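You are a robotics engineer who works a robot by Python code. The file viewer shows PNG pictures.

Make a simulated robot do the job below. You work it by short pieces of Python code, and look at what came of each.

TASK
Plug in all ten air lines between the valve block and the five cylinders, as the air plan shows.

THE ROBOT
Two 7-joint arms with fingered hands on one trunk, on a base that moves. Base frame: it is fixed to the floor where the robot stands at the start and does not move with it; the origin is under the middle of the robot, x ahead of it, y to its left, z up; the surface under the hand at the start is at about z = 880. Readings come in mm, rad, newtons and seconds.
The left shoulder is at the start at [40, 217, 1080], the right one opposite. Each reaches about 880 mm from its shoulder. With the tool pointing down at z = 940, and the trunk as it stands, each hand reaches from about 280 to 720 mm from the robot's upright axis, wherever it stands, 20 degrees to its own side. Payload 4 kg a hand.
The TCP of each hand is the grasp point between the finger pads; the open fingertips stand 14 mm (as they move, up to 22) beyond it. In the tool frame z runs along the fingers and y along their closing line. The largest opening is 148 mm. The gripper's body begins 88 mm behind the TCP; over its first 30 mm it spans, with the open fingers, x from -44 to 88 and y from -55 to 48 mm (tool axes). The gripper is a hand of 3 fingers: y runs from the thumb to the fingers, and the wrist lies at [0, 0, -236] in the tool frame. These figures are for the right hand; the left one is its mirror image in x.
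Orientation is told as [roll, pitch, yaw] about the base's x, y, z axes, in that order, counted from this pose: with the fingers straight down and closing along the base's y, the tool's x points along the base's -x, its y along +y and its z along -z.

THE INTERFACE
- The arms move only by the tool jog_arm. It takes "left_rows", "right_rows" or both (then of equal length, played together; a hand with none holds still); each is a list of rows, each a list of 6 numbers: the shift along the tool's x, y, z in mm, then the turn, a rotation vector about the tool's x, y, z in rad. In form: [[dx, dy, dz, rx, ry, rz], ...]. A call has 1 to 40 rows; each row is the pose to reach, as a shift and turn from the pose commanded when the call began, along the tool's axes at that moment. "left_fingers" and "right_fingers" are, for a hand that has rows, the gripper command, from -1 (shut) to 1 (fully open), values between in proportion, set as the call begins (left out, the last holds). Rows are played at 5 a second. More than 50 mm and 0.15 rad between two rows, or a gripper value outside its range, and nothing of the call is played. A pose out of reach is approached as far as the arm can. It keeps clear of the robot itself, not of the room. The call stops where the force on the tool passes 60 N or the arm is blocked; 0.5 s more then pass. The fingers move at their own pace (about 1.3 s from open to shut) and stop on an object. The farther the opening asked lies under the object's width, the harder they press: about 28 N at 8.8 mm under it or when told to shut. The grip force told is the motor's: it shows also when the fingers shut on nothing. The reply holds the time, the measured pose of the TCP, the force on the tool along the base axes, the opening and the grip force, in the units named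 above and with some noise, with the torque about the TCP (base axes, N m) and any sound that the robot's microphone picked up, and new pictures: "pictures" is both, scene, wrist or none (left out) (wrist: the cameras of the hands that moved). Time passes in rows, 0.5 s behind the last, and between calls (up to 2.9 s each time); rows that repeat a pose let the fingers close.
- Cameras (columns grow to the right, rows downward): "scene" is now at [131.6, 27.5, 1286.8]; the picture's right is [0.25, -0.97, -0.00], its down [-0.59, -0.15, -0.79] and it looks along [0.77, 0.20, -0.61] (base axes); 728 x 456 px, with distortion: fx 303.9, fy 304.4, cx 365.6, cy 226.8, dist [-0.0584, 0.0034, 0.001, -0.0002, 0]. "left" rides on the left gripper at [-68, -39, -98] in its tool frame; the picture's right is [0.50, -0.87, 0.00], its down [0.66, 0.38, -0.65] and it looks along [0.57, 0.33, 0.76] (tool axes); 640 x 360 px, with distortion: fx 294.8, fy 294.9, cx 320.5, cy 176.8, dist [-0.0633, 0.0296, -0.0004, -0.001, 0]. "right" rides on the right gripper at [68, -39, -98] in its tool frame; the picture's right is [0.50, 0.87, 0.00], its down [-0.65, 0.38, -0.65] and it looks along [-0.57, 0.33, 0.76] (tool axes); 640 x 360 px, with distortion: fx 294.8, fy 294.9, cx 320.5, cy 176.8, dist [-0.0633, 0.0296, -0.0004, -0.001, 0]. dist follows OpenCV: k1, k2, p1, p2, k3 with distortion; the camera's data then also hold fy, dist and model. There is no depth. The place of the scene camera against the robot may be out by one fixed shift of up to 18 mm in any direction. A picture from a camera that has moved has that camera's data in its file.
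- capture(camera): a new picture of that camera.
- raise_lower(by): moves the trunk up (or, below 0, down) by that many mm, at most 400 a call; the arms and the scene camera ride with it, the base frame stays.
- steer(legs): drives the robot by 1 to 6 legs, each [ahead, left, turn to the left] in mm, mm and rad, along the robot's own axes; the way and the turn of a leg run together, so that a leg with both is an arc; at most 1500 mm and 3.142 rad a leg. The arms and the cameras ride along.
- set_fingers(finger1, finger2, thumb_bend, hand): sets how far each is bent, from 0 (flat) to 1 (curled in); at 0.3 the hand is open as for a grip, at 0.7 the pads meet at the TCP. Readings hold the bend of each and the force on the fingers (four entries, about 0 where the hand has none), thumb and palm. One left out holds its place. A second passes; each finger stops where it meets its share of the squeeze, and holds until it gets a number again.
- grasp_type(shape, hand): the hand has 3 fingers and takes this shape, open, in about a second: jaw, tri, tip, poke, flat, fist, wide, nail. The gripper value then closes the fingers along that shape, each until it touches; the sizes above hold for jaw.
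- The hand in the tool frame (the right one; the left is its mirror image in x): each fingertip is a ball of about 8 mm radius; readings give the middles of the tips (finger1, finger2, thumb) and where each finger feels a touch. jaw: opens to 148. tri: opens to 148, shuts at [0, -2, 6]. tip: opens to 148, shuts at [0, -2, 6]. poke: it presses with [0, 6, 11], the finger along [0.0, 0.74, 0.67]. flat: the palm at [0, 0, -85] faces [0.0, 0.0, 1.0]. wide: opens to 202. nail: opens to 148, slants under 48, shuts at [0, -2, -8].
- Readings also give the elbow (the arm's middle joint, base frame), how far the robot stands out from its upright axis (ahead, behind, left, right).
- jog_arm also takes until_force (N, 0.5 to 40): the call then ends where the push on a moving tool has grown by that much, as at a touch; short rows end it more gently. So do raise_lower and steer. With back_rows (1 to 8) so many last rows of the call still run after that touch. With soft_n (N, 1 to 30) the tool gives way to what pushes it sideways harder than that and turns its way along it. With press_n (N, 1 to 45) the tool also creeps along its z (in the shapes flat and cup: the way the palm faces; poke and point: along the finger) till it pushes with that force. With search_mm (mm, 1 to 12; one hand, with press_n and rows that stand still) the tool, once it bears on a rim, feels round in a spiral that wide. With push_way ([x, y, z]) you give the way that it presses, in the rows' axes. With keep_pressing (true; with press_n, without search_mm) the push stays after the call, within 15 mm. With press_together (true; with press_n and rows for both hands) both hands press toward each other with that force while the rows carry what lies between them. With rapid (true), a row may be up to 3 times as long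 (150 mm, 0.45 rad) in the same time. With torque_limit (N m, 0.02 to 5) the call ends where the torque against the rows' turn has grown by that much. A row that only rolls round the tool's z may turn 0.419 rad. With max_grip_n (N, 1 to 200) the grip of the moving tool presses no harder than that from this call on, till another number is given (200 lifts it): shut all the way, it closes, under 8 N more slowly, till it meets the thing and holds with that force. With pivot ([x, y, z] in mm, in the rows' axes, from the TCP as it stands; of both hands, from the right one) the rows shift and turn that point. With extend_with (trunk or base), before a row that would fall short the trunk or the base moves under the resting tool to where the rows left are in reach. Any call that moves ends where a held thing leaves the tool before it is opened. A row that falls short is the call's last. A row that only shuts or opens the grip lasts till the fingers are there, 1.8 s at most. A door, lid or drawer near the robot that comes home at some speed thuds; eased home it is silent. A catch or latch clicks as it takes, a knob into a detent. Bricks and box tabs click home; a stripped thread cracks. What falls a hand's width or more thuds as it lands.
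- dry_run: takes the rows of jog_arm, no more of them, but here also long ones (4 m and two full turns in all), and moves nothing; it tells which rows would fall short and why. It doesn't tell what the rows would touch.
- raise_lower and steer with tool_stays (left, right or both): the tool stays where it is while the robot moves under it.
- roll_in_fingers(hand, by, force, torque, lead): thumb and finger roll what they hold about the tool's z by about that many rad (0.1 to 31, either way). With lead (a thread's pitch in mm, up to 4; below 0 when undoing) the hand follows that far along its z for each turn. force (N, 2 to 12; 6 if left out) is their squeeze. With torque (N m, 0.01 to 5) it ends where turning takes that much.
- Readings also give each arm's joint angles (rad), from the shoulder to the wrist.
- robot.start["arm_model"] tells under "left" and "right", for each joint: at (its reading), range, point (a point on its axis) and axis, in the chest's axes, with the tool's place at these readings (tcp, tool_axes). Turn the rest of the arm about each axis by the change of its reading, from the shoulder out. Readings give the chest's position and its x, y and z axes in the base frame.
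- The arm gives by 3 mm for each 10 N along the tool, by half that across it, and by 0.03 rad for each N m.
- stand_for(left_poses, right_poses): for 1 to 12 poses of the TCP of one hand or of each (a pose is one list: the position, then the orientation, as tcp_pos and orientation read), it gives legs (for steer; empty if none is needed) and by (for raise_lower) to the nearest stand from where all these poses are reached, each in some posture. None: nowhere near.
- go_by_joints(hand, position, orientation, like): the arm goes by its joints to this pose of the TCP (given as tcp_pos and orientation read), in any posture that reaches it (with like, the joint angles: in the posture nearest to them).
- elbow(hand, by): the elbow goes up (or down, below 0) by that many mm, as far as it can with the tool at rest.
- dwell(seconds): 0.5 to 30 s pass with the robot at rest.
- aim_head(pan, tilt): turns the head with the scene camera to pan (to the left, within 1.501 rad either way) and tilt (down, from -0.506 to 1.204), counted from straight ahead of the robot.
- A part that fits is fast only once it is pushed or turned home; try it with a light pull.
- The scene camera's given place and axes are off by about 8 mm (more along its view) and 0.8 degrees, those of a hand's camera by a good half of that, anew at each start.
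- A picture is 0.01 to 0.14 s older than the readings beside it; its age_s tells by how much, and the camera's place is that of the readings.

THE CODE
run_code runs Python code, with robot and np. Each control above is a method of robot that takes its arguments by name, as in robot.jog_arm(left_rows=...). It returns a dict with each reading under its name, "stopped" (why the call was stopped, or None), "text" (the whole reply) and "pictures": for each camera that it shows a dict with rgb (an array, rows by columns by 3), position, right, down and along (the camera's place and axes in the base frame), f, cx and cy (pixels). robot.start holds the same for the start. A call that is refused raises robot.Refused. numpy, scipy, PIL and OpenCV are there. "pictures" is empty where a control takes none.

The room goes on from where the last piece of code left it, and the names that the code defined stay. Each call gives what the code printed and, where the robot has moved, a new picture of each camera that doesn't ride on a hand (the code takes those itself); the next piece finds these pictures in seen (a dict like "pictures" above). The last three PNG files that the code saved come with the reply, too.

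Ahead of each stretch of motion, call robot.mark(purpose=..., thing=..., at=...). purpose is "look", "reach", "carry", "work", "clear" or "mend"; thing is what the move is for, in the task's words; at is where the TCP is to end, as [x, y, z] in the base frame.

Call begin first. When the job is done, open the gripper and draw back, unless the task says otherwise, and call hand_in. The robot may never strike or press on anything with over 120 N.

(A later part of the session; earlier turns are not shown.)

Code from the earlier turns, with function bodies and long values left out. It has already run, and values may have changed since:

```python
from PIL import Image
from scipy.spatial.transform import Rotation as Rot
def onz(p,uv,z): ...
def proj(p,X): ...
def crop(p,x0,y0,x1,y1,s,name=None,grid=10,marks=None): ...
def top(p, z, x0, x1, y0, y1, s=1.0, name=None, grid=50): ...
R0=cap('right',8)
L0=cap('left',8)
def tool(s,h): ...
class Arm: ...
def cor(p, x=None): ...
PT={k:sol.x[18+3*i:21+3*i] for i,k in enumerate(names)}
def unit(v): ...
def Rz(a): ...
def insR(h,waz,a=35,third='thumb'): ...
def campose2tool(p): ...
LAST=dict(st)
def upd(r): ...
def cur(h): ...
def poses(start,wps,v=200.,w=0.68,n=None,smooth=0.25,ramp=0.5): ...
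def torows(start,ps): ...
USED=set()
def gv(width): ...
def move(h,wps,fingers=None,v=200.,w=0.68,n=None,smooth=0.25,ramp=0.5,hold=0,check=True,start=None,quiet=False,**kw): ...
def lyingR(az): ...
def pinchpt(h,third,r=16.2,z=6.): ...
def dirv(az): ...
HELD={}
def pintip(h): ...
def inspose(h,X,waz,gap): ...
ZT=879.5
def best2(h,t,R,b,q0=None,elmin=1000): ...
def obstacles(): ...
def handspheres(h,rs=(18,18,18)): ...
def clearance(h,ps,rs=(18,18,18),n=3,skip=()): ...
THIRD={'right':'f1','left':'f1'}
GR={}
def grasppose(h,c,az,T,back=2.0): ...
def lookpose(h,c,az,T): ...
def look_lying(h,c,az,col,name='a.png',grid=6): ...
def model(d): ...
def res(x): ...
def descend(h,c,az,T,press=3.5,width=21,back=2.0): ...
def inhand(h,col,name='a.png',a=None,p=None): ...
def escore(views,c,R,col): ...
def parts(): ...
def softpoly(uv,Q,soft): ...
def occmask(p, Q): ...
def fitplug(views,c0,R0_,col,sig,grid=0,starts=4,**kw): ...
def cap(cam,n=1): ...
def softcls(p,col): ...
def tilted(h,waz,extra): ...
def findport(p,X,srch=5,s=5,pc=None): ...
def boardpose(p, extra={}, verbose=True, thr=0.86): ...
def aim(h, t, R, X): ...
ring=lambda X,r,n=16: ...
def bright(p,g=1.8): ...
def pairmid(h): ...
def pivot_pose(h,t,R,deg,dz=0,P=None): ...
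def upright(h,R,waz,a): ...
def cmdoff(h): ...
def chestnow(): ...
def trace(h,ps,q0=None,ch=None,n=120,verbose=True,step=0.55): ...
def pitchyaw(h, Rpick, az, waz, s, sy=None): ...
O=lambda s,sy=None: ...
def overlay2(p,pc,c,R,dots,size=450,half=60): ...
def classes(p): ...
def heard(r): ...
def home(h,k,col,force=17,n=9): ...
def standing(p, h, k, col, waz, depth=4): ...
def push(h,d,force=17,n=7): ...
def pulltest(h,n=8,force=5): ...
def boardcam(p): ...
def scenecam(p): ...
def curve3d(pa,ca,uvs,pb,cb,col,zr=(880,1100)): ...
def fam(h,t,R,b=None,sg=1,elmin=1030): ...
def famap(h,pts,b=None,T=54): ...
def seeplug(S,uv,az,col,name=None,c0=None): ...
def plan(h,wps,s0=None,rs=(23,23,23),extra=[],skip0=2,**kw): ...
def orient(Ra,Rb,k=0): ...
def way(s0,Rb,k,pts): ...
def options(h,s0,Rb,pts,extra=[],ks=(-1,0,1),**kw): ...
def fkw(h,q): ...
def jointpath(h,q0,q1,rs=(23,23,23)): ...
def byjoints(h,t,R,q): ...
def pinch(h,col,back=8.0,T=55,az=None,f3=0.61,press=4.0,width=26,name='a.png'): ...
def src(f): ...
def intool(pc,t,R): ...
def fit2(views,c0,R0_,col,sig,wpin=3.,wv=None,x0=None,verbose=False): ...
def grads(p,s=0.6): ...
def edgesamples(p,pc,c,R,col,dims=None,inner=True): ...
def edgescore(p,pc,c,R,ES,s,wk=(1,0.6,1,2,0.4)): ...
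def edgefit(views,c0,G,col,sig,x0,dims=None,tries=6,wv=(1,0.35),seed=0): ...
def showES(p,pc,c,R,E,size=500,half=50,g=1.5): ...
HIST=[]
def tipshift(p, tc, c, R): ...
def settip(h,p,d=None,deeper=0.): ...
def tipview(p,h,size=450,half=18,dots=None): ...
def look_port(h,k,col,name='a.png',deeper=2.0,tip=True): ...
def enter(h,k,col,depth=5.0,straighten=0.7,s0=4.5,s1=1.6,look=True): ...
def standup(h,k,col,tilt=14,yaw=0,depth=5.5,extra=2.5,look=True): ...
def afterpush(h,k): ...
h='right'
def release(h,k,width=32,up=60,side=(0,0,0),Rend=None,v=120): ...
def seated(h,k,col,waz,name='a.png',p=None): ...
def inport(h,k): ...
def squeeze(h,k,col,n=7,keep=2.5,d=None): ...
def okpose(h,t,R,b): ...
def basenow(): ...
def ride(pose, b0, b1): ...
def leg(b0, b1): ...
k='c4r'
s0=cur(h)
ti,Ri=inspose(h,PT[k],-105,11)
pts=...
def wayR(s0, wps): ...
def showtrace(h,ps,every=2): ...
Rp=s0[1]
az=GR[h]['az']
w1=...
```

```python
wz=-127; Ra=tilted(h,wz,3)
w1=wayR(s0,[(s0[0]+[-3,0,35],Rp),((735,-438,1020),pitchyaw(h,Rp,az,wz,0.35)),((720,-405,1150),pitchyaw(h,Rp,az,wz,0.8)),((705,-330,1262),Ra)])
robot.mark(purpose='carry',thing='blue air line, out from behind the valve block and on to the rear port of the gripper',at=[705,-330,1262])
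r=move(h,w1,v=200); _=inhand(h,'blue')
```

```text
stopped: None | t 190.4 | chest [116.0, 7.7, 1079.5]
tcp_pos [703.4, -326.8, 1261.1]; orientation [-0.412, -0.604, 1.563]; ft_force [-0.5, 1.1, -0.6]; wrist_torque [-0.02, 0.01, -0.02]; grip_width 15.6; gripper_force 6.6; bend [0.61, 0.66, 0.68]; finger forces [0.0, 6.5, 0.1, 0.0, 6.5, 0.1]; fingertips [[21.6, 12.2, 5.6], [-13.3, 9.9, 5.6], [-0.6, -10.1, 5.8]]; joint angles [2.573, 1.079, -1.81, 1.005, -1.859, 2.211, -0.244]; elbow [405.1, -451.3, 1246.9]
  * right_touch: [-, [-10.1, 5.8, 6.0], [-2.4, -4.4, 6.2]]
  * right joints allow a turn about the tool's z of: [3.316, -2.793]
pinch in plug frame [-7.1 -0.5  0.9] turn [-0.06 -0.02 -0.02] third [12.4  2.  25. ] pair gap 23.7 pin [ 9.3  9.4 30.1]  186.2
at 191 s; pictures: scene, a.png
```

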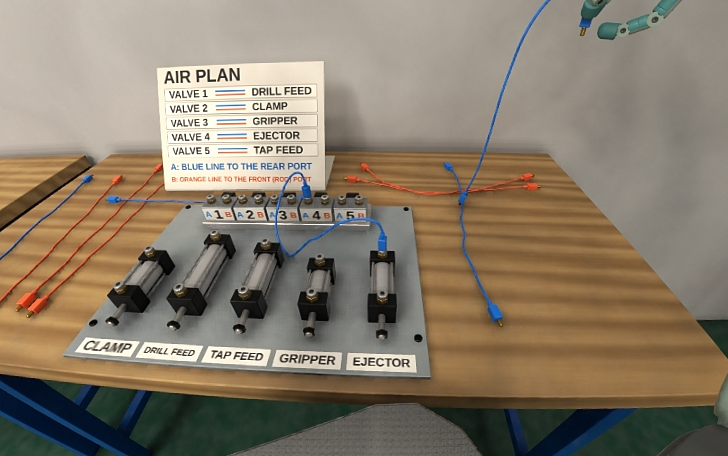

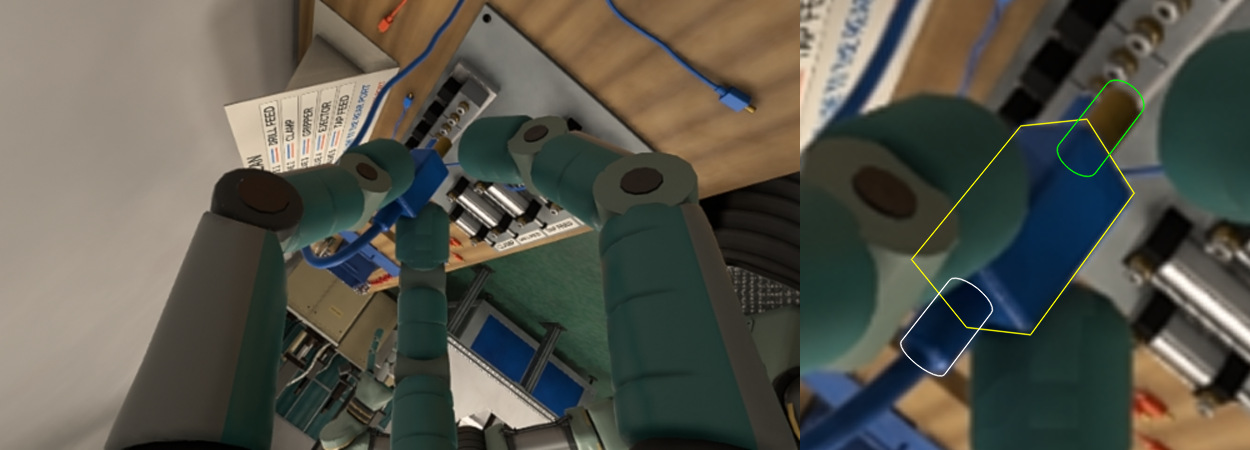

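```python
s0=cur(h); ti,Ri=inspose(h,PT[k],-110,11); Rm=tilted(h,-118,0)
w2=wayR(s0,[((672,-330,1281),Ra),((642,-322,1278),Ra),((645,-262,1238),Ra),((660,-120,1158),Rm),((655,25,1058),Ri),((620,68,1024),Ri),(ti+[6,0,14],Ri),(ti,Ri)])
ps=plan(h,w2,rs=(24,12,12),v=150)
robot.mark(purpose='carry',thing='blue air line, to the rear port of the gripper',at=ti.round().tolist())
r=move(h,w2,v=150); _=look_port(h,k,'blue',deeper=1.0)
```

```text
rows 22 [(19.1, 'port c4r', 'f1', 19), (27.3, 'plug c5r', 'f1', 17), (28.1, 'cyl4', 'f1', 19)]
cost 0.43 end [ 1.7  0.8 -1.4  2.3 -2.1  1.3  1.3] elbow [ 538. -350. 1127.] min margin 0.26 (j4) elbow z options 951..1332
every row is in reach
stopped: None | t 196.6 | chest [117.1, 10.8, 1078.0]
tcp_pos [583.6, 65.0, 987.8]; orientation [-0.415, -0.576, 1.811]; ft_force [-0.8, -0.1, 0.4]; wrist_torque [-0.01, 0.0, 0.01]; grip_width 15.5; gripper_force 6.6; bend [0.61, 0.66, 0.68]; finger forces [0.1, 6.4, 0.0, 0.0, 6.5, 0.0]; fingertips [[21.6, 12.2, 5.6], [-13.3, 9.9, 5.6], [-0.6, -10.1, 5.8]]; joint angles [1.854, 0.822, -1.583, 2.267, -2.073, 1.218, 1.396]; elbow [531.2, -350.4, 1153.4]
  * right_touch: [-, [-9.7, 5.0, 6.2], [-2.9, -5.4, 5.4]]
  * right joints allow a turn about the tool's z of: [2.443, -4.887]
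pinch in plug frame [-6.9 -0.6  1.1] turn [-0.01 -0.04 -0.03] third [13.   3.4 24.7] pair gap 23.7 pin [ 9.4  9.6 29.7]  166.4
ports {'c2r': [0.2, 0.1], 'c3r': [-0.1, -0.0], 'c4f': [0.1, -0.1], 'v2A': [-0.1, -0.3], 'v2B': [0.0, 0.2]} shift [ 0.2 -1.4 -0.4] [-0.0002 -0.0007  0.0001]
tip (-1.0, -0.8, [-1.1, 3.1]) pin - port [ 3.1  3.8 10.3] axis [-0.012 -0.007 -1.   ] tilt 40.0 port seen False
at 197 s; pictures: scene, a.png
```

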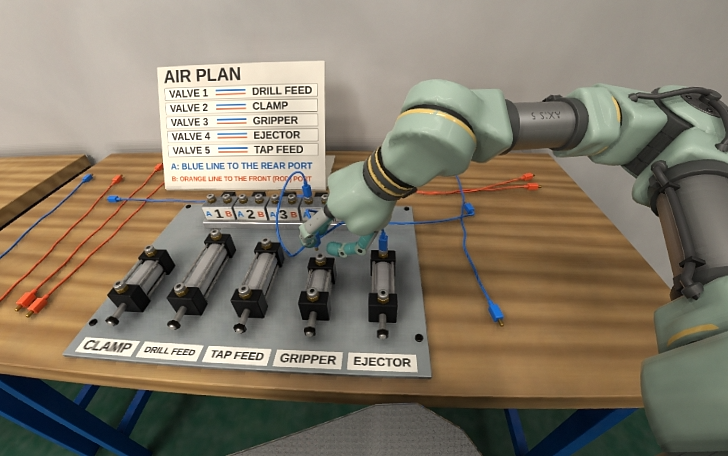

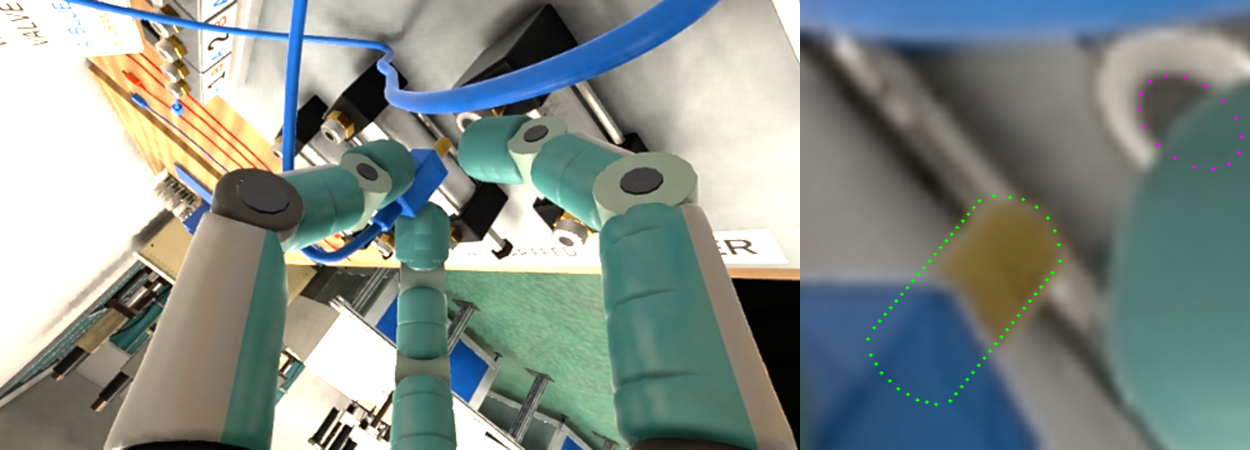

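```python
robot.mark(purpose='work',thing='blue air line, plug into the rear port of the gripper',at=[580,62,968])
_=enter(h,k,'blue'); inport(h,k)
```

```text
rows 12 stopped: stopped in row 12 (right hand) F [0.0, -0.3, -0.4] [0.0, 6.8, 0.0, 0.1, 7.1, 0.1] []
pinch in plug frame [-7.  -0.6  1.3] turn [ 0.09 -0.09  0.  ] third [14.   5.  23.6] pair gap 23.7 pin [10.7  9.3 29. ]  159.4
ports {'c2f': [-0.0, -0.0], 'c2r': [0.1, -0.0], 'c3r': [-0.1, -0.1], 'c4f': [0.0, -0.0]} shift [ 0.8 -0.5 -1.1] [-0.0011  0.0001 -0.0003]
pin - port [-0.  -2.1 -4.5] axis [-0.005 -0.061 -0.998] tilt 40.0 port seen False
in the port: [-0.4 -0.1 -6. ] moved along the view 2.5
at 200 s; pictures: scene, a.png
```

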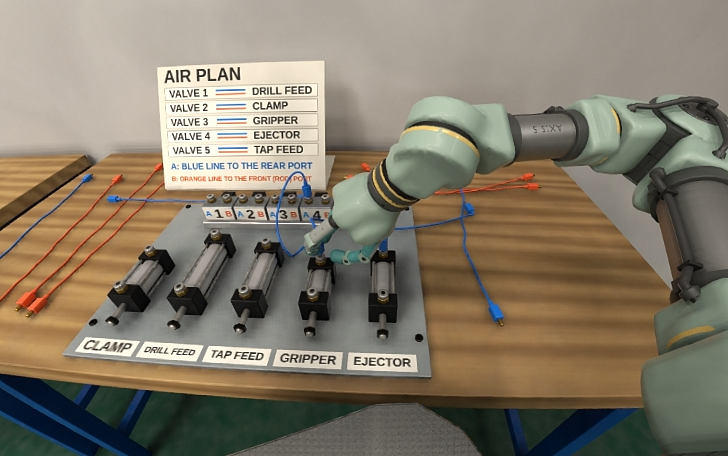

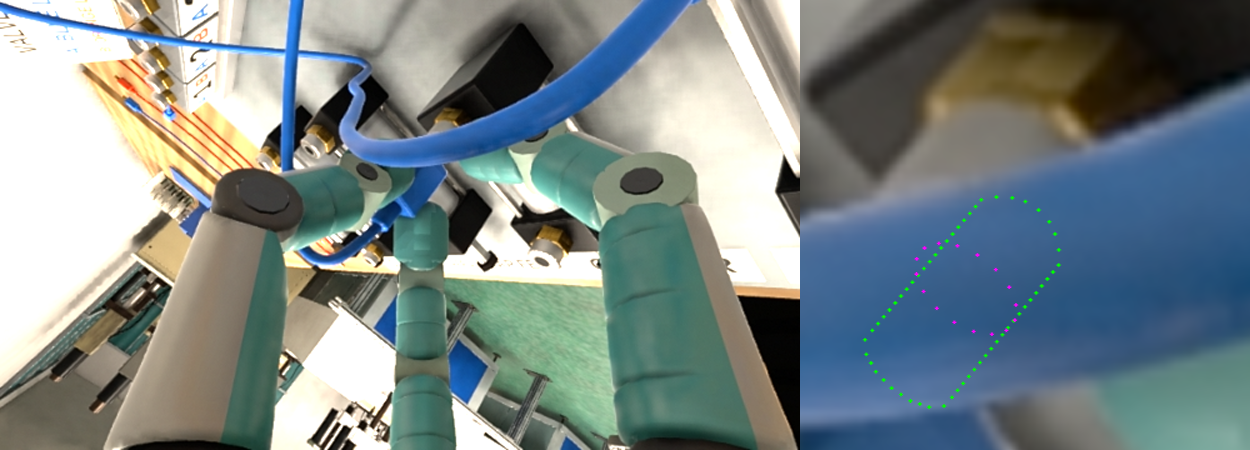

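```python
hh,kk,cc,pp,H0=HIST[-2]; HELD[h]=H0; settip(h,dict(pp),deeper=1.0); t,R=GR[h]['pose']; e=t+R@pintip(h)-PT[k]; print(e.round(1),cmdoff(h).round(1)); GR[h]['e']=e
def sceneview(h,k,name='a.png',half=14):
    S=cap('scene',8); pc=scenecam(S); t,R=GR[h]['pose']; c,Rh=HELD[h]; Sb=bright(S,1.4); uv=proj(pc,PT[k]+[0,0,8]).round().astype(int)
    Image.fromarray(np.hstack([overlay2(Sb,pc,t+R@c,R@Rh,ring(PT[k],7,12),500,half),crop(Sb,uv[0]-half,uv[1]-half,uv[0]+half,uv[1]+half,500/(2*half),grid=0)])).save(name)
sceneview(h,k)
```

```text
[ 0.1 -1.  -3.4] [-1.8  1.6 -0.9]
at 200 s; pictures: scene, a.png
```

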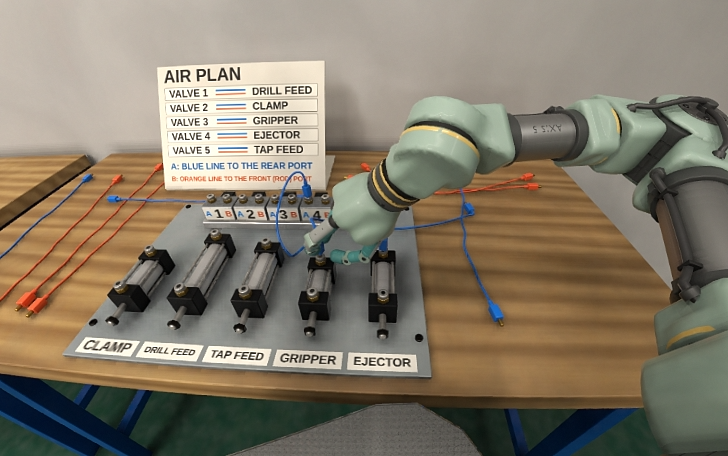

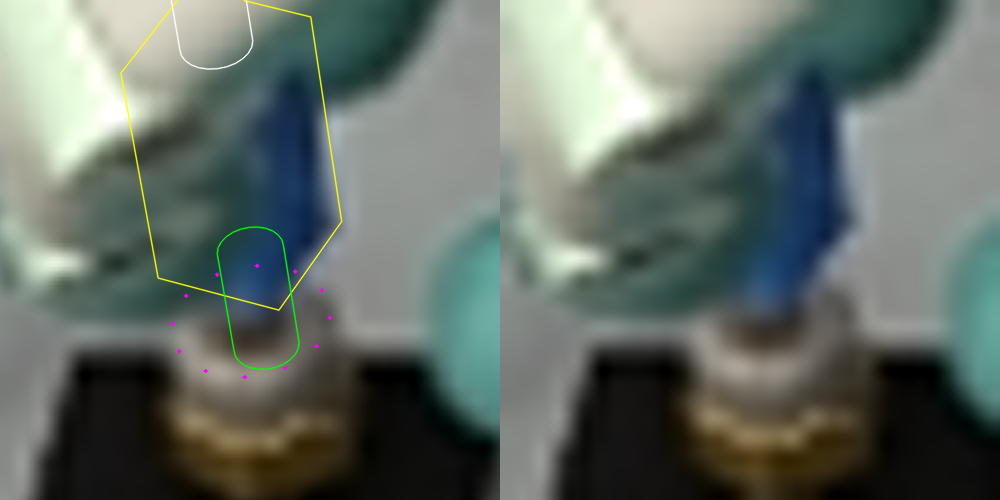

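```python
_=standup(h,k,'blue',depth=5.0,extra=1.8); inport(h,k)
```

```text
shift of the pinch [-0.1  0.6 -3.4] waz -113
stopped: None F [0.7, 0.5, 1.7] [0.0, 6.6, 0.0, 0.0, 7.4, 0.1] []
pinch in plug frame [-6.1 -0.4  2.5] turn [ 0.   -0.07  0.01] third [ 3.3  3.3 31.9] pair gap 23.7 pin [-0.8  2.8 34.8]  115.1
ports {'c2f': [0.3, 0.1], 'c2r': [0.5, 0.3], 'c3f': [-0.2, -0.1], 'v1A': [-0.3, -0.3]} shift [-0.3 -1.1  0.1] [ 0.0004 -0.0006 -0.0009]
pin - port [-1.3  0.3 -5.8] axis [-0.019 -0.06  -0.998] tilt 14.0 port seen False
in the port: [-1.  -0.5 -4.8] moved along the view -1.3
at 202 s; pictures: scene, a.png
```

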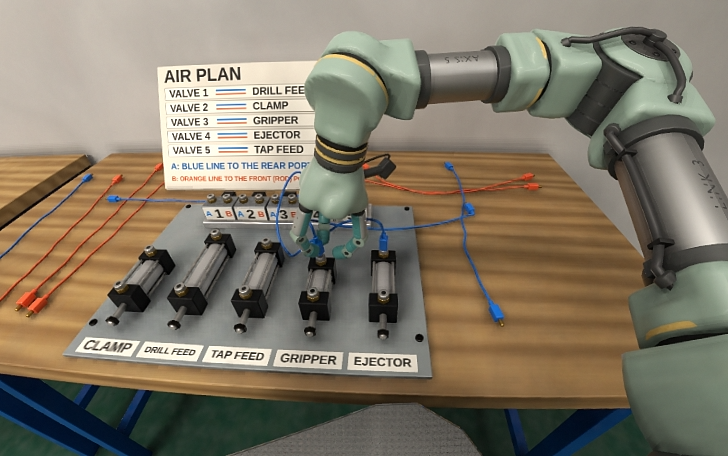

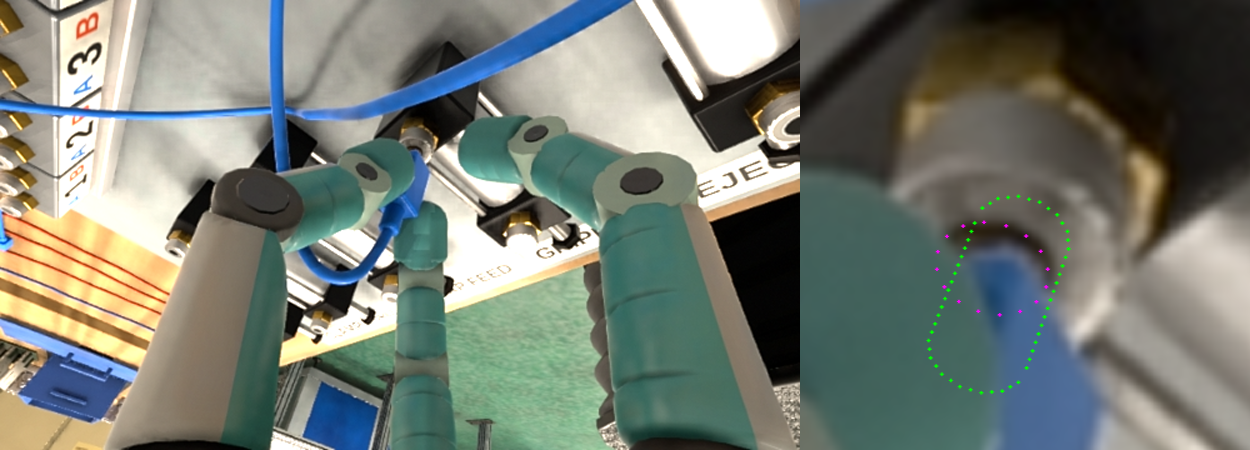

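```python
def seat(h,k,col,force=18,n=8):
    squeeze(h,k,col); F=np.array(LAST[h+'_ft_force']); ff=LAST[h+'_finger forces']; tips=GR[h]['tips']
    if min(ff[0],ff[1],ff[4])<10 or tips[:,2].min()<18.5 or np.linalg.norm(tips[1:,:2].mean(0))>5: print('NOT PUSHED'); return
    w=unit(np.r_[tips[0,:2],0]); d=np.r_[F[:2]*0.3,0]+0.5*w
    r=push(h,d,force,n); afterpush(h,k)
    if heard(r): USED.add(k)
seat(h,k,'blue')
```

```text
pinch - port [-0.5  1.4 25.4] shift [ 0.4 -0.6] 0.0
stopped: None F [0.0, -0.2, -2.8] [12.0, 16.9, 0.0, 0.0, 17.6, 0.0] [[1.2, 0.9, 3.2], [-11.3, 10.3, 5.7], [0.0, -8.0, 4.0]] []
tips - port [[-0.6, -10.0, 23.8], [-11.2, 1.7, 22.9], [8.1, -7.8, 24.4]] cmd [-0.9 -0.8  1.4]
stopped: None t 205.9 dz -7.2 F [-0.9, -5.9, 16.8] [24.1, 25.9, 0.1, 0.0, 27.7, 0.1] ['heard: snap']
tips - port [[-1.3, -12.9, 17.0], [-11.7, -0.6, 17.0], [7.9, -10.1, 16.6]] cmd [ 0.4  0.2 -9.7]
at 206 s; pictures: scene, a.png
```

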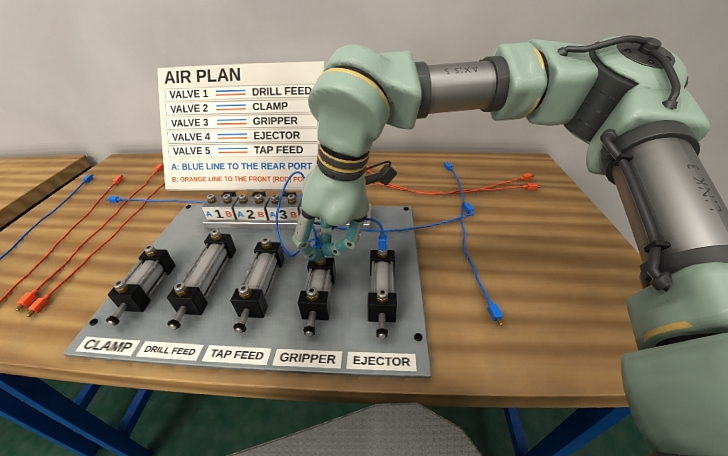

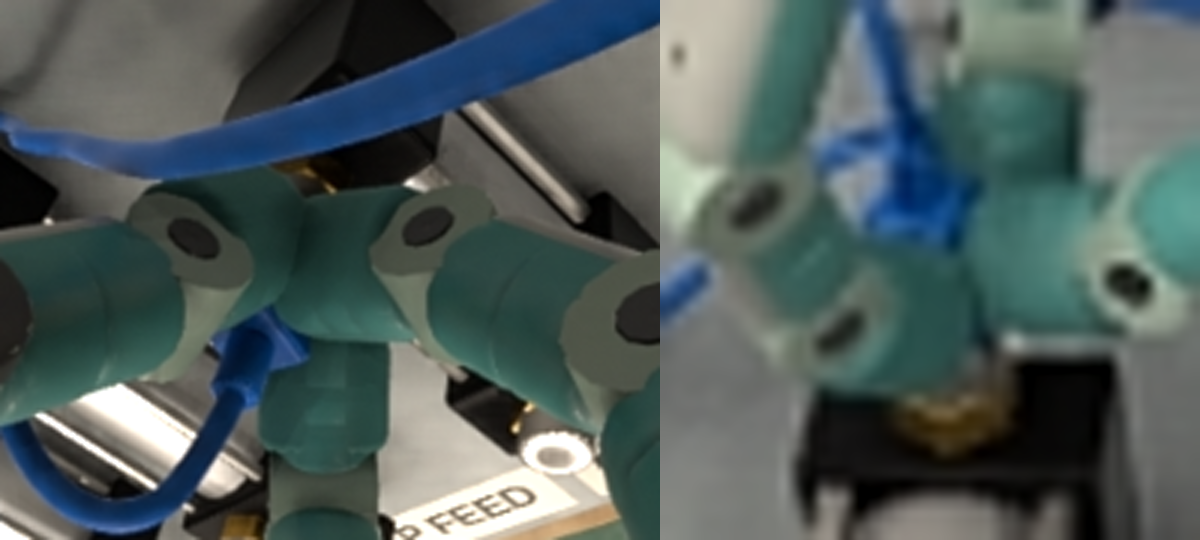

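```python
robot.mark(purpose='clear',thing='blue air line in the rear port of the gripper',at=[578,45,1045])
r=release(h,k,up=80,side=(-4,-14,0)); seated(h,k,'blue',-113)
S=cap('scene',8); crop(bright(S,1.2),420,150,520,250,8,'b.png')
```

```text
stopped: None t 208.4 F [-0.1, 0.2, 0.1] [0.0, 0.0, 0.0, 0.1, 0.0, 0.1] []
gap under the plug [ 0.1 -0.1  1.1] {'x': [-1.08, 0.18, 0.07, 0.07, -0.02, 0.02], 'n': '', 'rms': 119.7}
at 208 s; pictures: scene, a.png, b.png
```

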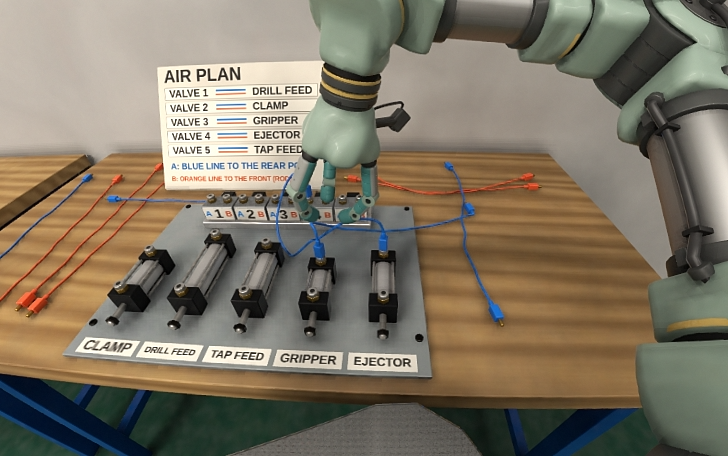

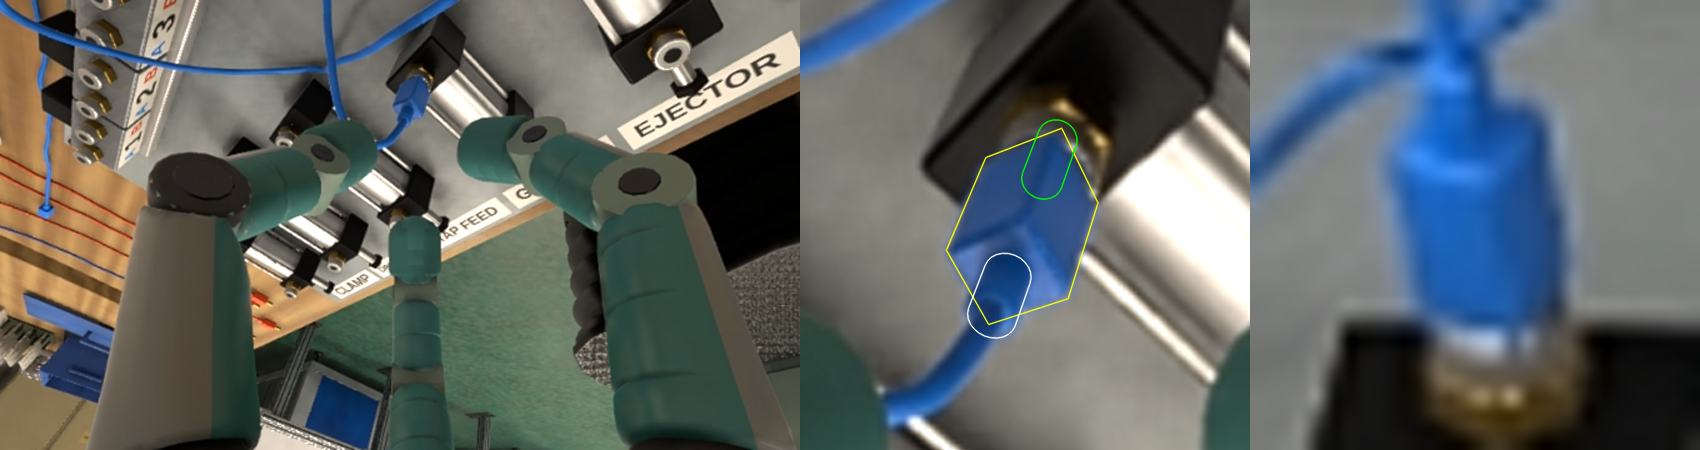

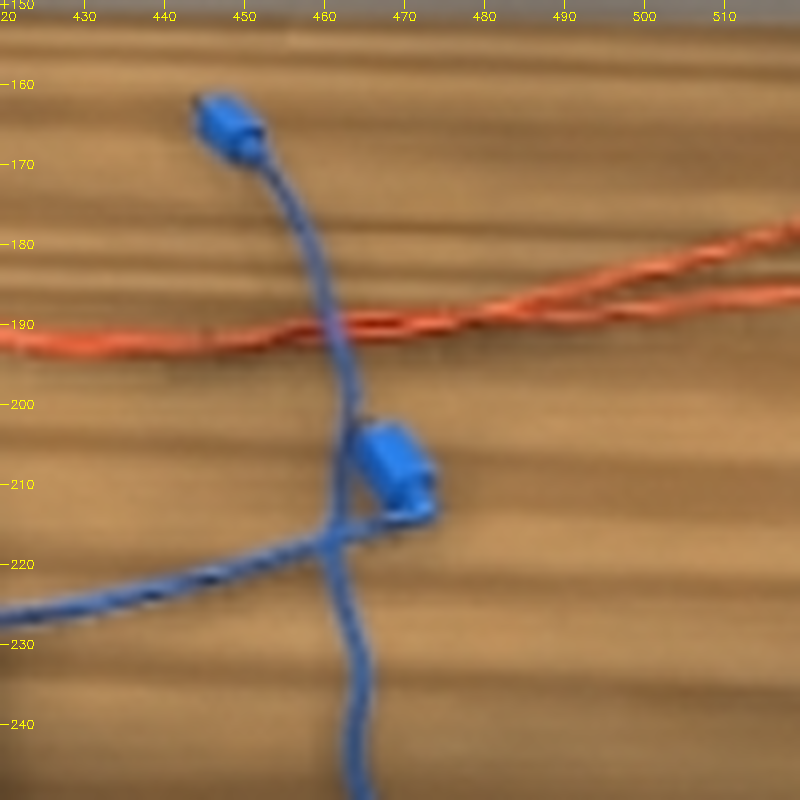

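```python
pc=scenecam(S); c2,az2=seeplug(S,(468,207),0,'blue','b.png')
c3,R3,info=fitplug([(S,pc)],c2,lyingR(az2),'blue',[6,6,4,.4,.3,.35]); print(c3.round(1),R3[:,0].round(2),info)
print(onz(pc,np.array([(463,200),(462.5,205),(462,210),(461.3,216),(473,213.5),(466,215.5),(450,220),(430,225.3)]),ZT+2).round())
top(dict(pc,rgb=bright(S,1.2)['rgb']),ZT+3,660,860,-330,-130,4,'a.png',grid=20)
```

```text
plug [ 772.9 -234.1  885.5] az 18.1 53.4
[ 771.1 -233.2  886.3] [0.94 0.33 0.08] {'x': [-1.46, 1.38, 0.83, 0.09, -0.08, 0.02], 'n': '', 'rms': 54.6}
[[ 809. -235.  882.]
 [ 789. -228.  882.]
 [ 770. -222.  882.]
 [ 749. -214.  882.]
 [ 756. -242.  882.]
 [ 750. -225.  882.]
 [ 736. -186.  882.]
 [ 721. -140.  882.]]
at 208 s; pictures: b.png, a.png
```

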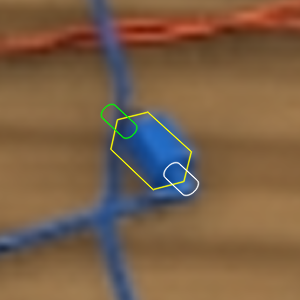

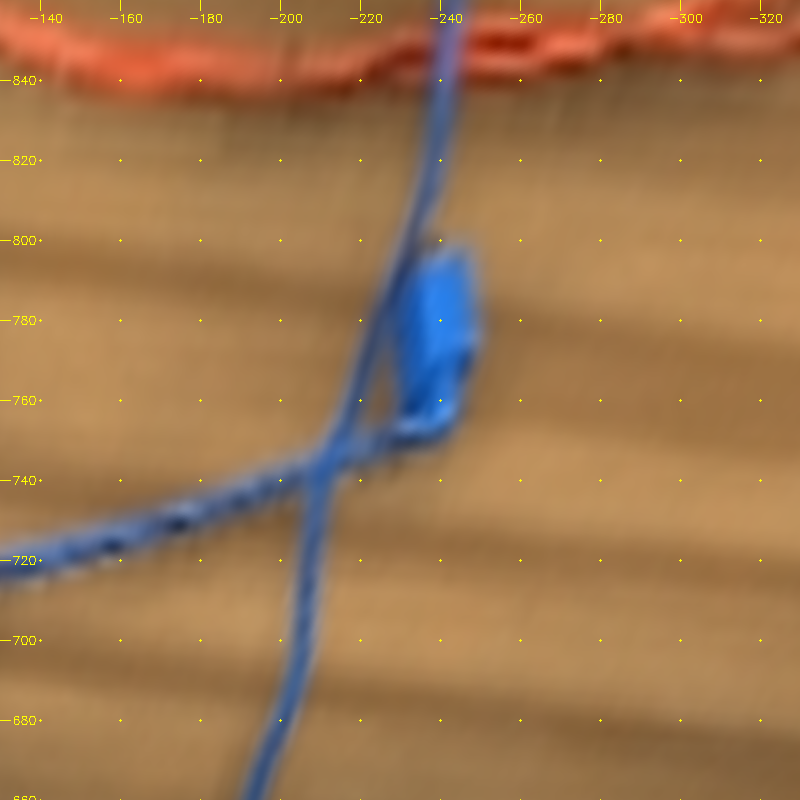

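```python
c2=np.array([772,-233.6,885.5]); az2=17.; T=53; tl,Rl=lookpose(h,c2,az2,T); s0=cur(h)
pts=[((620,-60,1075),0.2),((710,-210,1010),0.75),(tl,1.0)]
options(h,s0,Rl,pts,extra=[grasppose(h,c2,az2,T,8)]); ps=plan(h,way(s0,Rl,0,pts),extra=[grasppose(h,c2,az2,T,8)]); print(clearance(h,ps,(23,23,23),6))
```

```text
k 0 twist -2.4 rows 21 cost 0.57 end [ 2.1  1.3 -2.3  2.1 -2.7  0.8 -1.1] elbow [ 409. -495. 1113.] min margin 0.20 (j5) elbow z options 891..1137
k 1 twist 3.9 rows 32 no continuous way; breaks at 23
rows 21 [(0.8, 'table', 'th', 19), (63.6, 'plug c5r', 'f1', 0), (85.9, 'plug c4r', 'f2', 0)]
cost 0.57 end [ 2.1  1.3 -2.3  2.1 -2.7  0.8 -1.1] elbow [ 409. -495. 1113.] min margin 0.20 (j5) elbow z options 891..1137
every row is in reach
[(17.8, 'table', 'th', 20), (59.5, 'plug c4r', 'f2', 0), (60.7, 'plug c5r', 'f1', 1), (99.7, 'cyl5', 'f1', 0), (100.2, 'cyl4', 'f1', 0), (100.5, 'port c4f', 'f2', 0)]
at 208 s; pictures: scene
```

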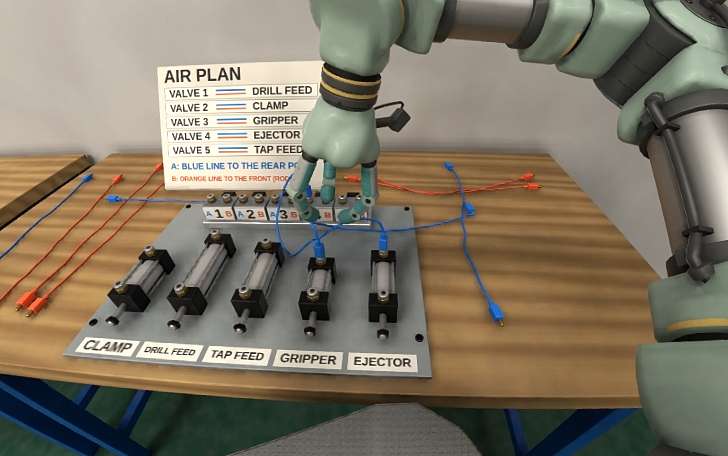

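```python
d=robot.dry_run(right_rows=torows(s0,ps)); print(d['text']); print([k for k in d])
showtrace(h,ps,3)
```

```text
every row is in reach
right fingertips at the last pose, as now bent (base frame): [[771.0, -232.0, 932.0], [756.0, -258.0, 903.0], [744.0, -218.0, 903.0]]
['stopped', 'text', 'every row is in reach', 'right fingertips at the last pose, as now bent (base frame)', 'pictures']
cost 0.54 end [ 2.1  1.4 -2.3  2.1 -2.6  0.9 -1.2] elbow [ 394. -504. 1111.] min margin 0.20 (j3) elbow z options 888..1123
0 [ 579.   40. 1045.] [ 2.12  0.61 -1.67  1.89 -1.7   1.69  0.91] [ 525. -288. 1242.]
3 [ 609.  -32. 1066.] [ 2.2   0.79 -1.72  1.94 -1.76  1.73  0.45] [ 496. -354. 1240.]
6 [ 638.  -90. 1062.] [ 2.29  0.95 -1.84  2.01 -1.83  1.64  0.01] [ 467. -405. 1229.]
9 [ 665. -134. 1043.] [ 2.4   1.06 -2.05  2.08 -1.9   1.46 -0.35] [ 438. -441. 1217.]
12 [ 691. -178. 1023.] [ 2.47  1.19 -2.21  2.12 -2.03  1.32 -0.71] [ 414. -472. 1193.]
15 [ 718. -214.  991.] [ 2.46  1.3  -2.33  2.14 -2.21  1.15 -1.03] [ 397. -494. 1159.]
18 [ 745. -235.  933.] [ 2.24  1.37 -2.33  2.13 -2.52  0.95 -1.19] [ 394. -503. 1121.]
at 208 s; pictures: scene
```

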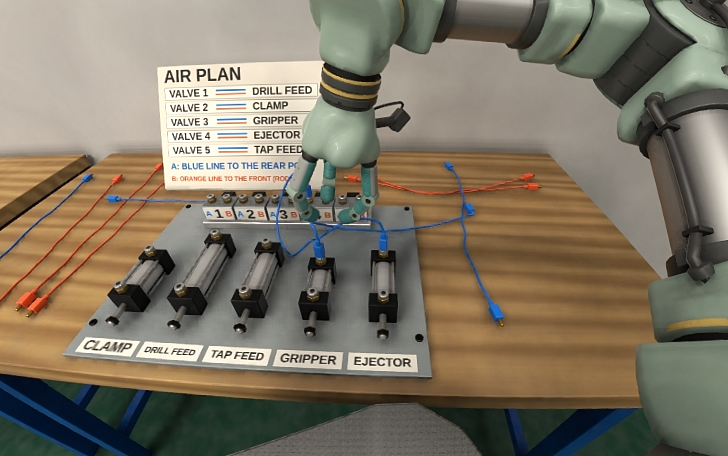

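```python
robot.mark(purpose='reach',thing='other plug of the blue air line from the gripper',at=tl.round().tolist())
r=move(h,way(s0,Rl,0,pts),fingers=gv(26),quiet=True); print(r['stopped'],r['right_joint angles'],r['right_elbow']); look_lying(h,c2,az2,'blue')
```

```text
None [1.988, 1.408, -2.107, 2.128, -2.615, 0.935, -1.274] [391.9, -504.0, 1101.3]
plug [ 775.2 -238.   885.9] az 8.0 {'x': [1.76, -5.16, 0.53, 0.01, -0.01, -0.16], 'n': '', 'rms': 181.5}
at 214 s; pictures: scene, a.png
```

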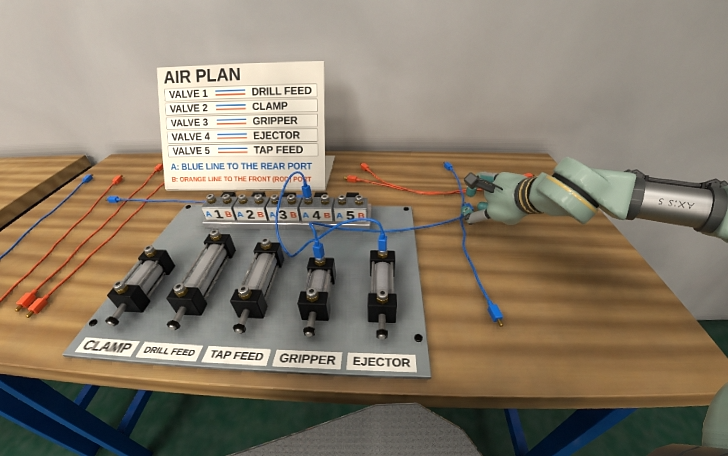

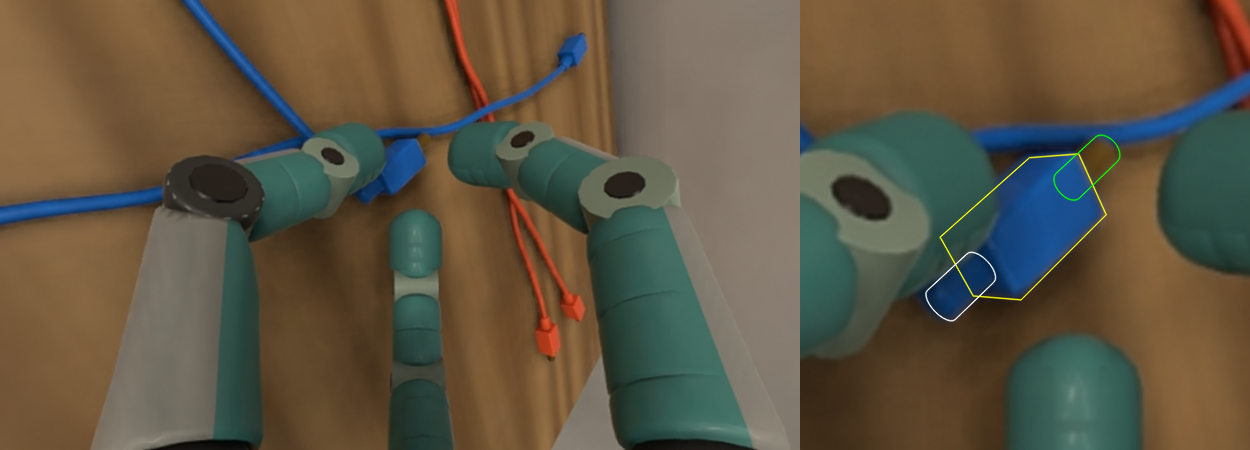

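```python
p=GR[h]['p']; pc=cor(p); c=GR[h]['c']; az=GR[h]['az']
im=top(dict(pc,rgb=bright(p,1.5)['rgb']),ZT+2,710,830,-290,-170,6,None,grid=20); Image.fromarray(np.hstack([im,crop(bright(p,1.5),230,60,374,204,5)])).save('a.png')
for uv in ((308,106),(336,106),(364,101.5),(245,117),(192,126),(120,154),(245,108),(200,60)):
    X=onz(pc,uv,ZT+2); print(uv,X.round(1),(Rz(-np.radians(az))@(X-c)).round(1))
```

```text
(308, 106) [ 779.9 -224.3  881.5] [ 6.5 13.  -4.4]
(336, 106) [ 799.8 -232.7  881.5] [25.2  1.8 -4.4]
(364, 101.5) [ 825.3 -240.3  881.5] [49.3 -9.3 -4.4]
(245, 117) [ 743.  -213.8  881.5] [-28.6  28.5  -4.4]
(192, 126) [ 719.7 -207.   881.5] [-50.6  38.5  -4.4]
(120, 154) [ 692.5 -204.4  881.5] [-77.2  44.8  -4.4]
(245, 108) [ 744.9 -210.3  881.5] [-26.1  31.7  -4.4]
(200, 60) [ 735.6 -185.7  881.5] [-32.   57.4  -4.4]
at 214 s; pictures: a.png
```

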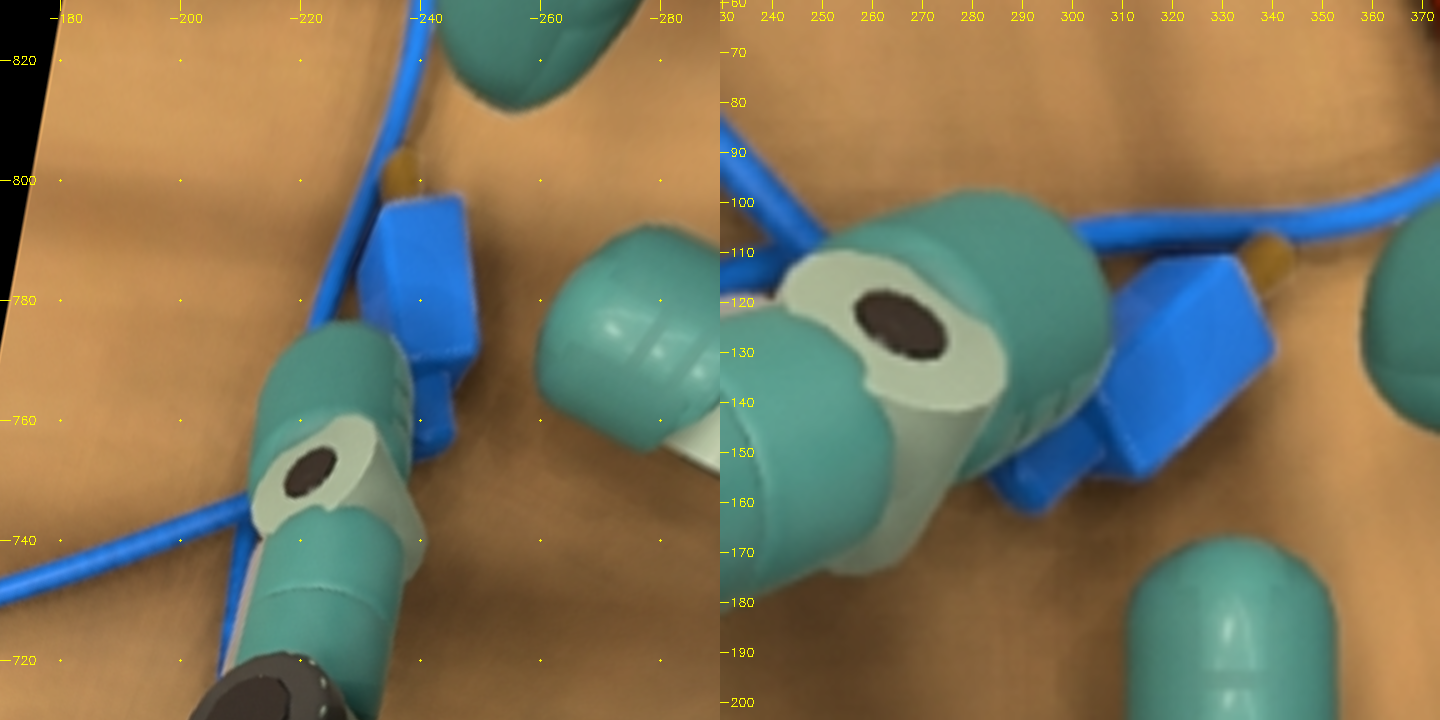

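```python
def pinch(h,col,back=8.0,T=55,az=None,f3=0.61,press=3.3,width=26,name='a.png',left=0.,z0=0.,shut=0.76,hmax=12.3):
    c=GR[h]['c']; az=GR[h]['az'] if az is None else az; GR[h]['a']=90-T
    t,Rp=grasppose(h,c,az,T,back); t=t+Rp@(pinchpt(h,THIRD[h],18.5)-pinchpt(h,THIRD[h],width/2+8))*[0,0,1]+left*dirv(az+90)+[0,0,z0]
    s0=campose2tool(GR[h]['p'])
    ps=poses(s0,[(t+[0,0,10]-1.5*dirv(az),Rp),(t+[0,0,2],Rp)],v=45,smooth=0.08,ramp=0.3)+[(t+[0,0,z],Rp) for z in (-0.3*press,-0.75*press,-press)]
    rows=torows(s0,ps); d=robot.dry_run(**{h+'_rows':rows})
    if not d['text'].startswith('every'): print(d['text']); raise RuntimeError
    r=upd(robot.jog_arm(**{h+'_rows':rows,h+'_fingers':gv(width)})); tt,RR=tool(r,h); tips=np.array(r[h+'_fingertips']); zt=(tt+tips@RR.T)[1:,2]-z0
    print('down',r['stopped'],'F',r[h+'_ft_force'],r[h+'_finger forces'],'tip heights',(zt-ZT).round(1),r.get(h+'_touch'))
    if zt.max()-ZT>hmax or r[h+'_ft_force'][2]>16:
        look_lying(h,c,az,col); print('NOT CLOSED'); return None
    r=upd(robot.set_fingers(finger1=f3,finger2=shut,thumb_bend=shut,hand=h)); print('shut F',r[h+'_ft_force'],r[h+'_finger forces'],r[h+'_fingertips'])
    return inhand(h,col,name)
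robot.mark(purpose='reach',thing='other plug of the blue air line from the gripper',at=grasppose(h,c,az,53,7)[0].round().tolist())
_=pinch(h,'blue',back=7,T=53,width=19,left=-3.0,hmax=11.8)
```

```text
down None F [0.7, 0.7, 5.5] [0.0, 1.1, 0.0, 0.1, 3.2, 0.0] tip heights [8.8 8.7] [None, [-20.8, 7.3, 10.0], [-4.7, -17.1, 14.5]]
shut F [0.4, 0.0, 2.4] [0.0, 10.6, 0.1, 0.0, 11.5, 0.1] [[20.6, 12.2, 6.3], [-11.5, 12.7, 6.2], [0.0, -8.4, 5.5]]
pinch in plug frame [-4.2 -0.7  0.9] turn [-0.02 -0.03 -0.03] third [13.6  3.8 22.4] pair gap 24.0 pin [ 8.8 10.6 28.1]  210.5
at 217 s; pictures: scene, a.png
```

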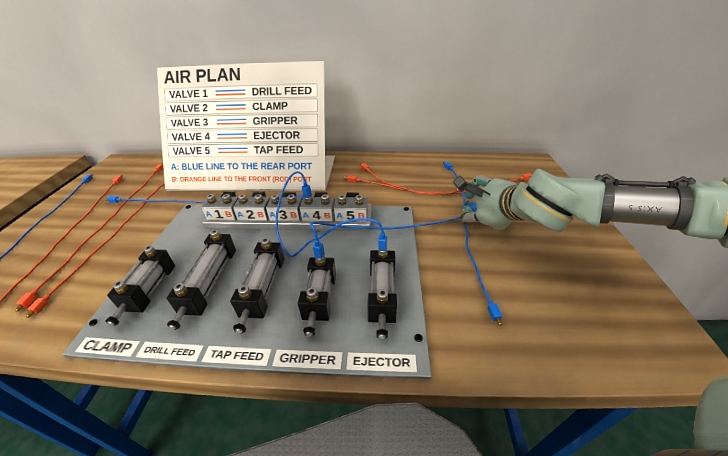

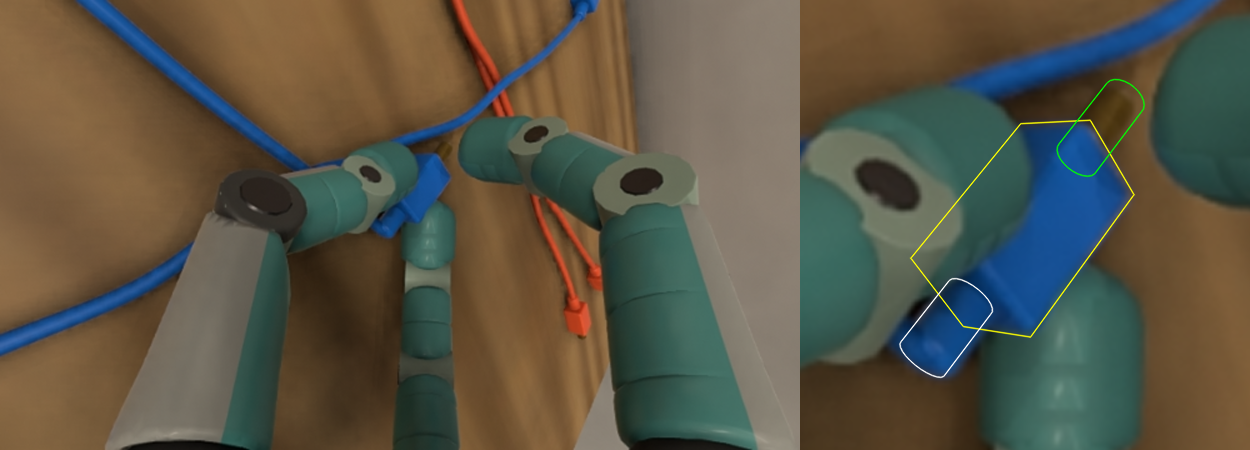

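```python
def histpic(i):
    hh,kk,cc,pp,H0=HIST[i]; like=R0 if hh=='right' else L0; q={a:like[a] for a in ('f','fy','cx','cy','dist')}; q.update(pp); q['rgb']=pp['rgbf'].astype(np.uint8); return q
S=cap('scene',8); pcS=scenecam(S); m=softcls(S,'blue')[0]
uvs=[]
for v in (180,190,200,210,220,230,240,250):
    row=m[v,268:292]; uvs.append((268+(row*np.arange(24)).sum()/max(row.sum(),1e-3),v))
print([(i,x[1]) for i,x in enumerate(HIST)])
for i in (3,5,-1):
    q=histpic(i); print(i); _=curve3d(S,pcS,[np.round(u,1) for u in uvs]+[np.array([297,173.])],q,cor(q),'blue')
crop(bright(S,1.2),240,160,420,280,6,'a.png',grid=20)
```

```text
[(0, 'v4A'), (1, 'v4A'), (2, 'c5r'), (3, 'c5r'), (4, 'c5r'), (5, 'c4r'), (6, 'c4r'), (7, 'c4r')]
3
[287.2 180. ] [[765.0, 146.0, 977.0], [738.0, 139.0, 992.0]]
[282.6 190. ] [[773.0, 162.0, 949.0], [728.0, 149.0, 977.0]]
[279.3 200. ] [[718.0, 156.0, 961.0]]
[277.2 210. ] []
[276. 220.] [[756.0, 185.0, 885.0], [597.0, 130.0, 1006.0]]
[276.6 230. ] [[620.0, 141.0, 968.0], [603.0, 135.0, 982.0]]
[279.4 240. ] [[595.0, 132.0, 968.0]]
[284.7 250. ] [[591.0, 126.0, 950.0]]
[297. 173.] [[810.0, 134.0, 967.0], [806.0, 133.0, 969.0], [786.0, 129.0, 980.0], [744.0, 119.0, 1003.0]]
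5
[287.2 180. ] [[736.0, 138.0, 993.0], [723.0, 135.0, 1001.0]]
[282.6 190. ] [[729.0, 149.0, 976.0], [655.0, 127.0, 1022.0], [636.0, 121.0, 1034.0]]
[279.3 200. ] [[718.0, 156.0, 961.0]]
[277.2 210. ] [[707.0, 161.0, 946.0]]
[276. 220.] [[695.0, 164.0, 932.0], [641.0, 145.0, 973.0], [632.0, 142.0, 980.0], [590.0, 128.0, 1011.0]]
[276.6 230. ] [[672.0, 159.0, 926.0], [580.0, 127.0, 1001.0]]
[279.4 240. ] [[667.0, 157.0, 906.0], [577.0, 126.0, 984.0], [549.0, 116.0, 1008.0]]
[284.7 250. ] [[648.0, 146.0, 897.0], [573.0, 120.0, 967.0], [513.0, 100.0, 1023.0]]
[297. 173.] []
-1
[287.2 180. ] [[651.0, 115.0, 1042.0], [636.0, 111.0, 1051.0]]
[282.6 190. ] []
[279.3 200. ] [[719.0, 156.0, 960.0]]
[277.2 210. ] [[721.0, 166.0, 936.0], [707.0, 161.0, 946.0]]
[276. 220.] [[696.0, 164.0, 931.0], [561.0, 117.0, 1034.0]]
[276.6 230. ] [[682.0, 163.0, 917.0], [549.0, 116.0, 1026.0]]
[279.4 240. ] [[667.0, 157.0, 906.0], [585.0, 129.0, 976.0]]
[284.7 250. ] [[649.0, 146.0, 896.0], [630.0, 140.0, 914.0], [569.0, 119.0, 971.0]]
[297. 173.] []
at 217 s; pictures: a.png
```

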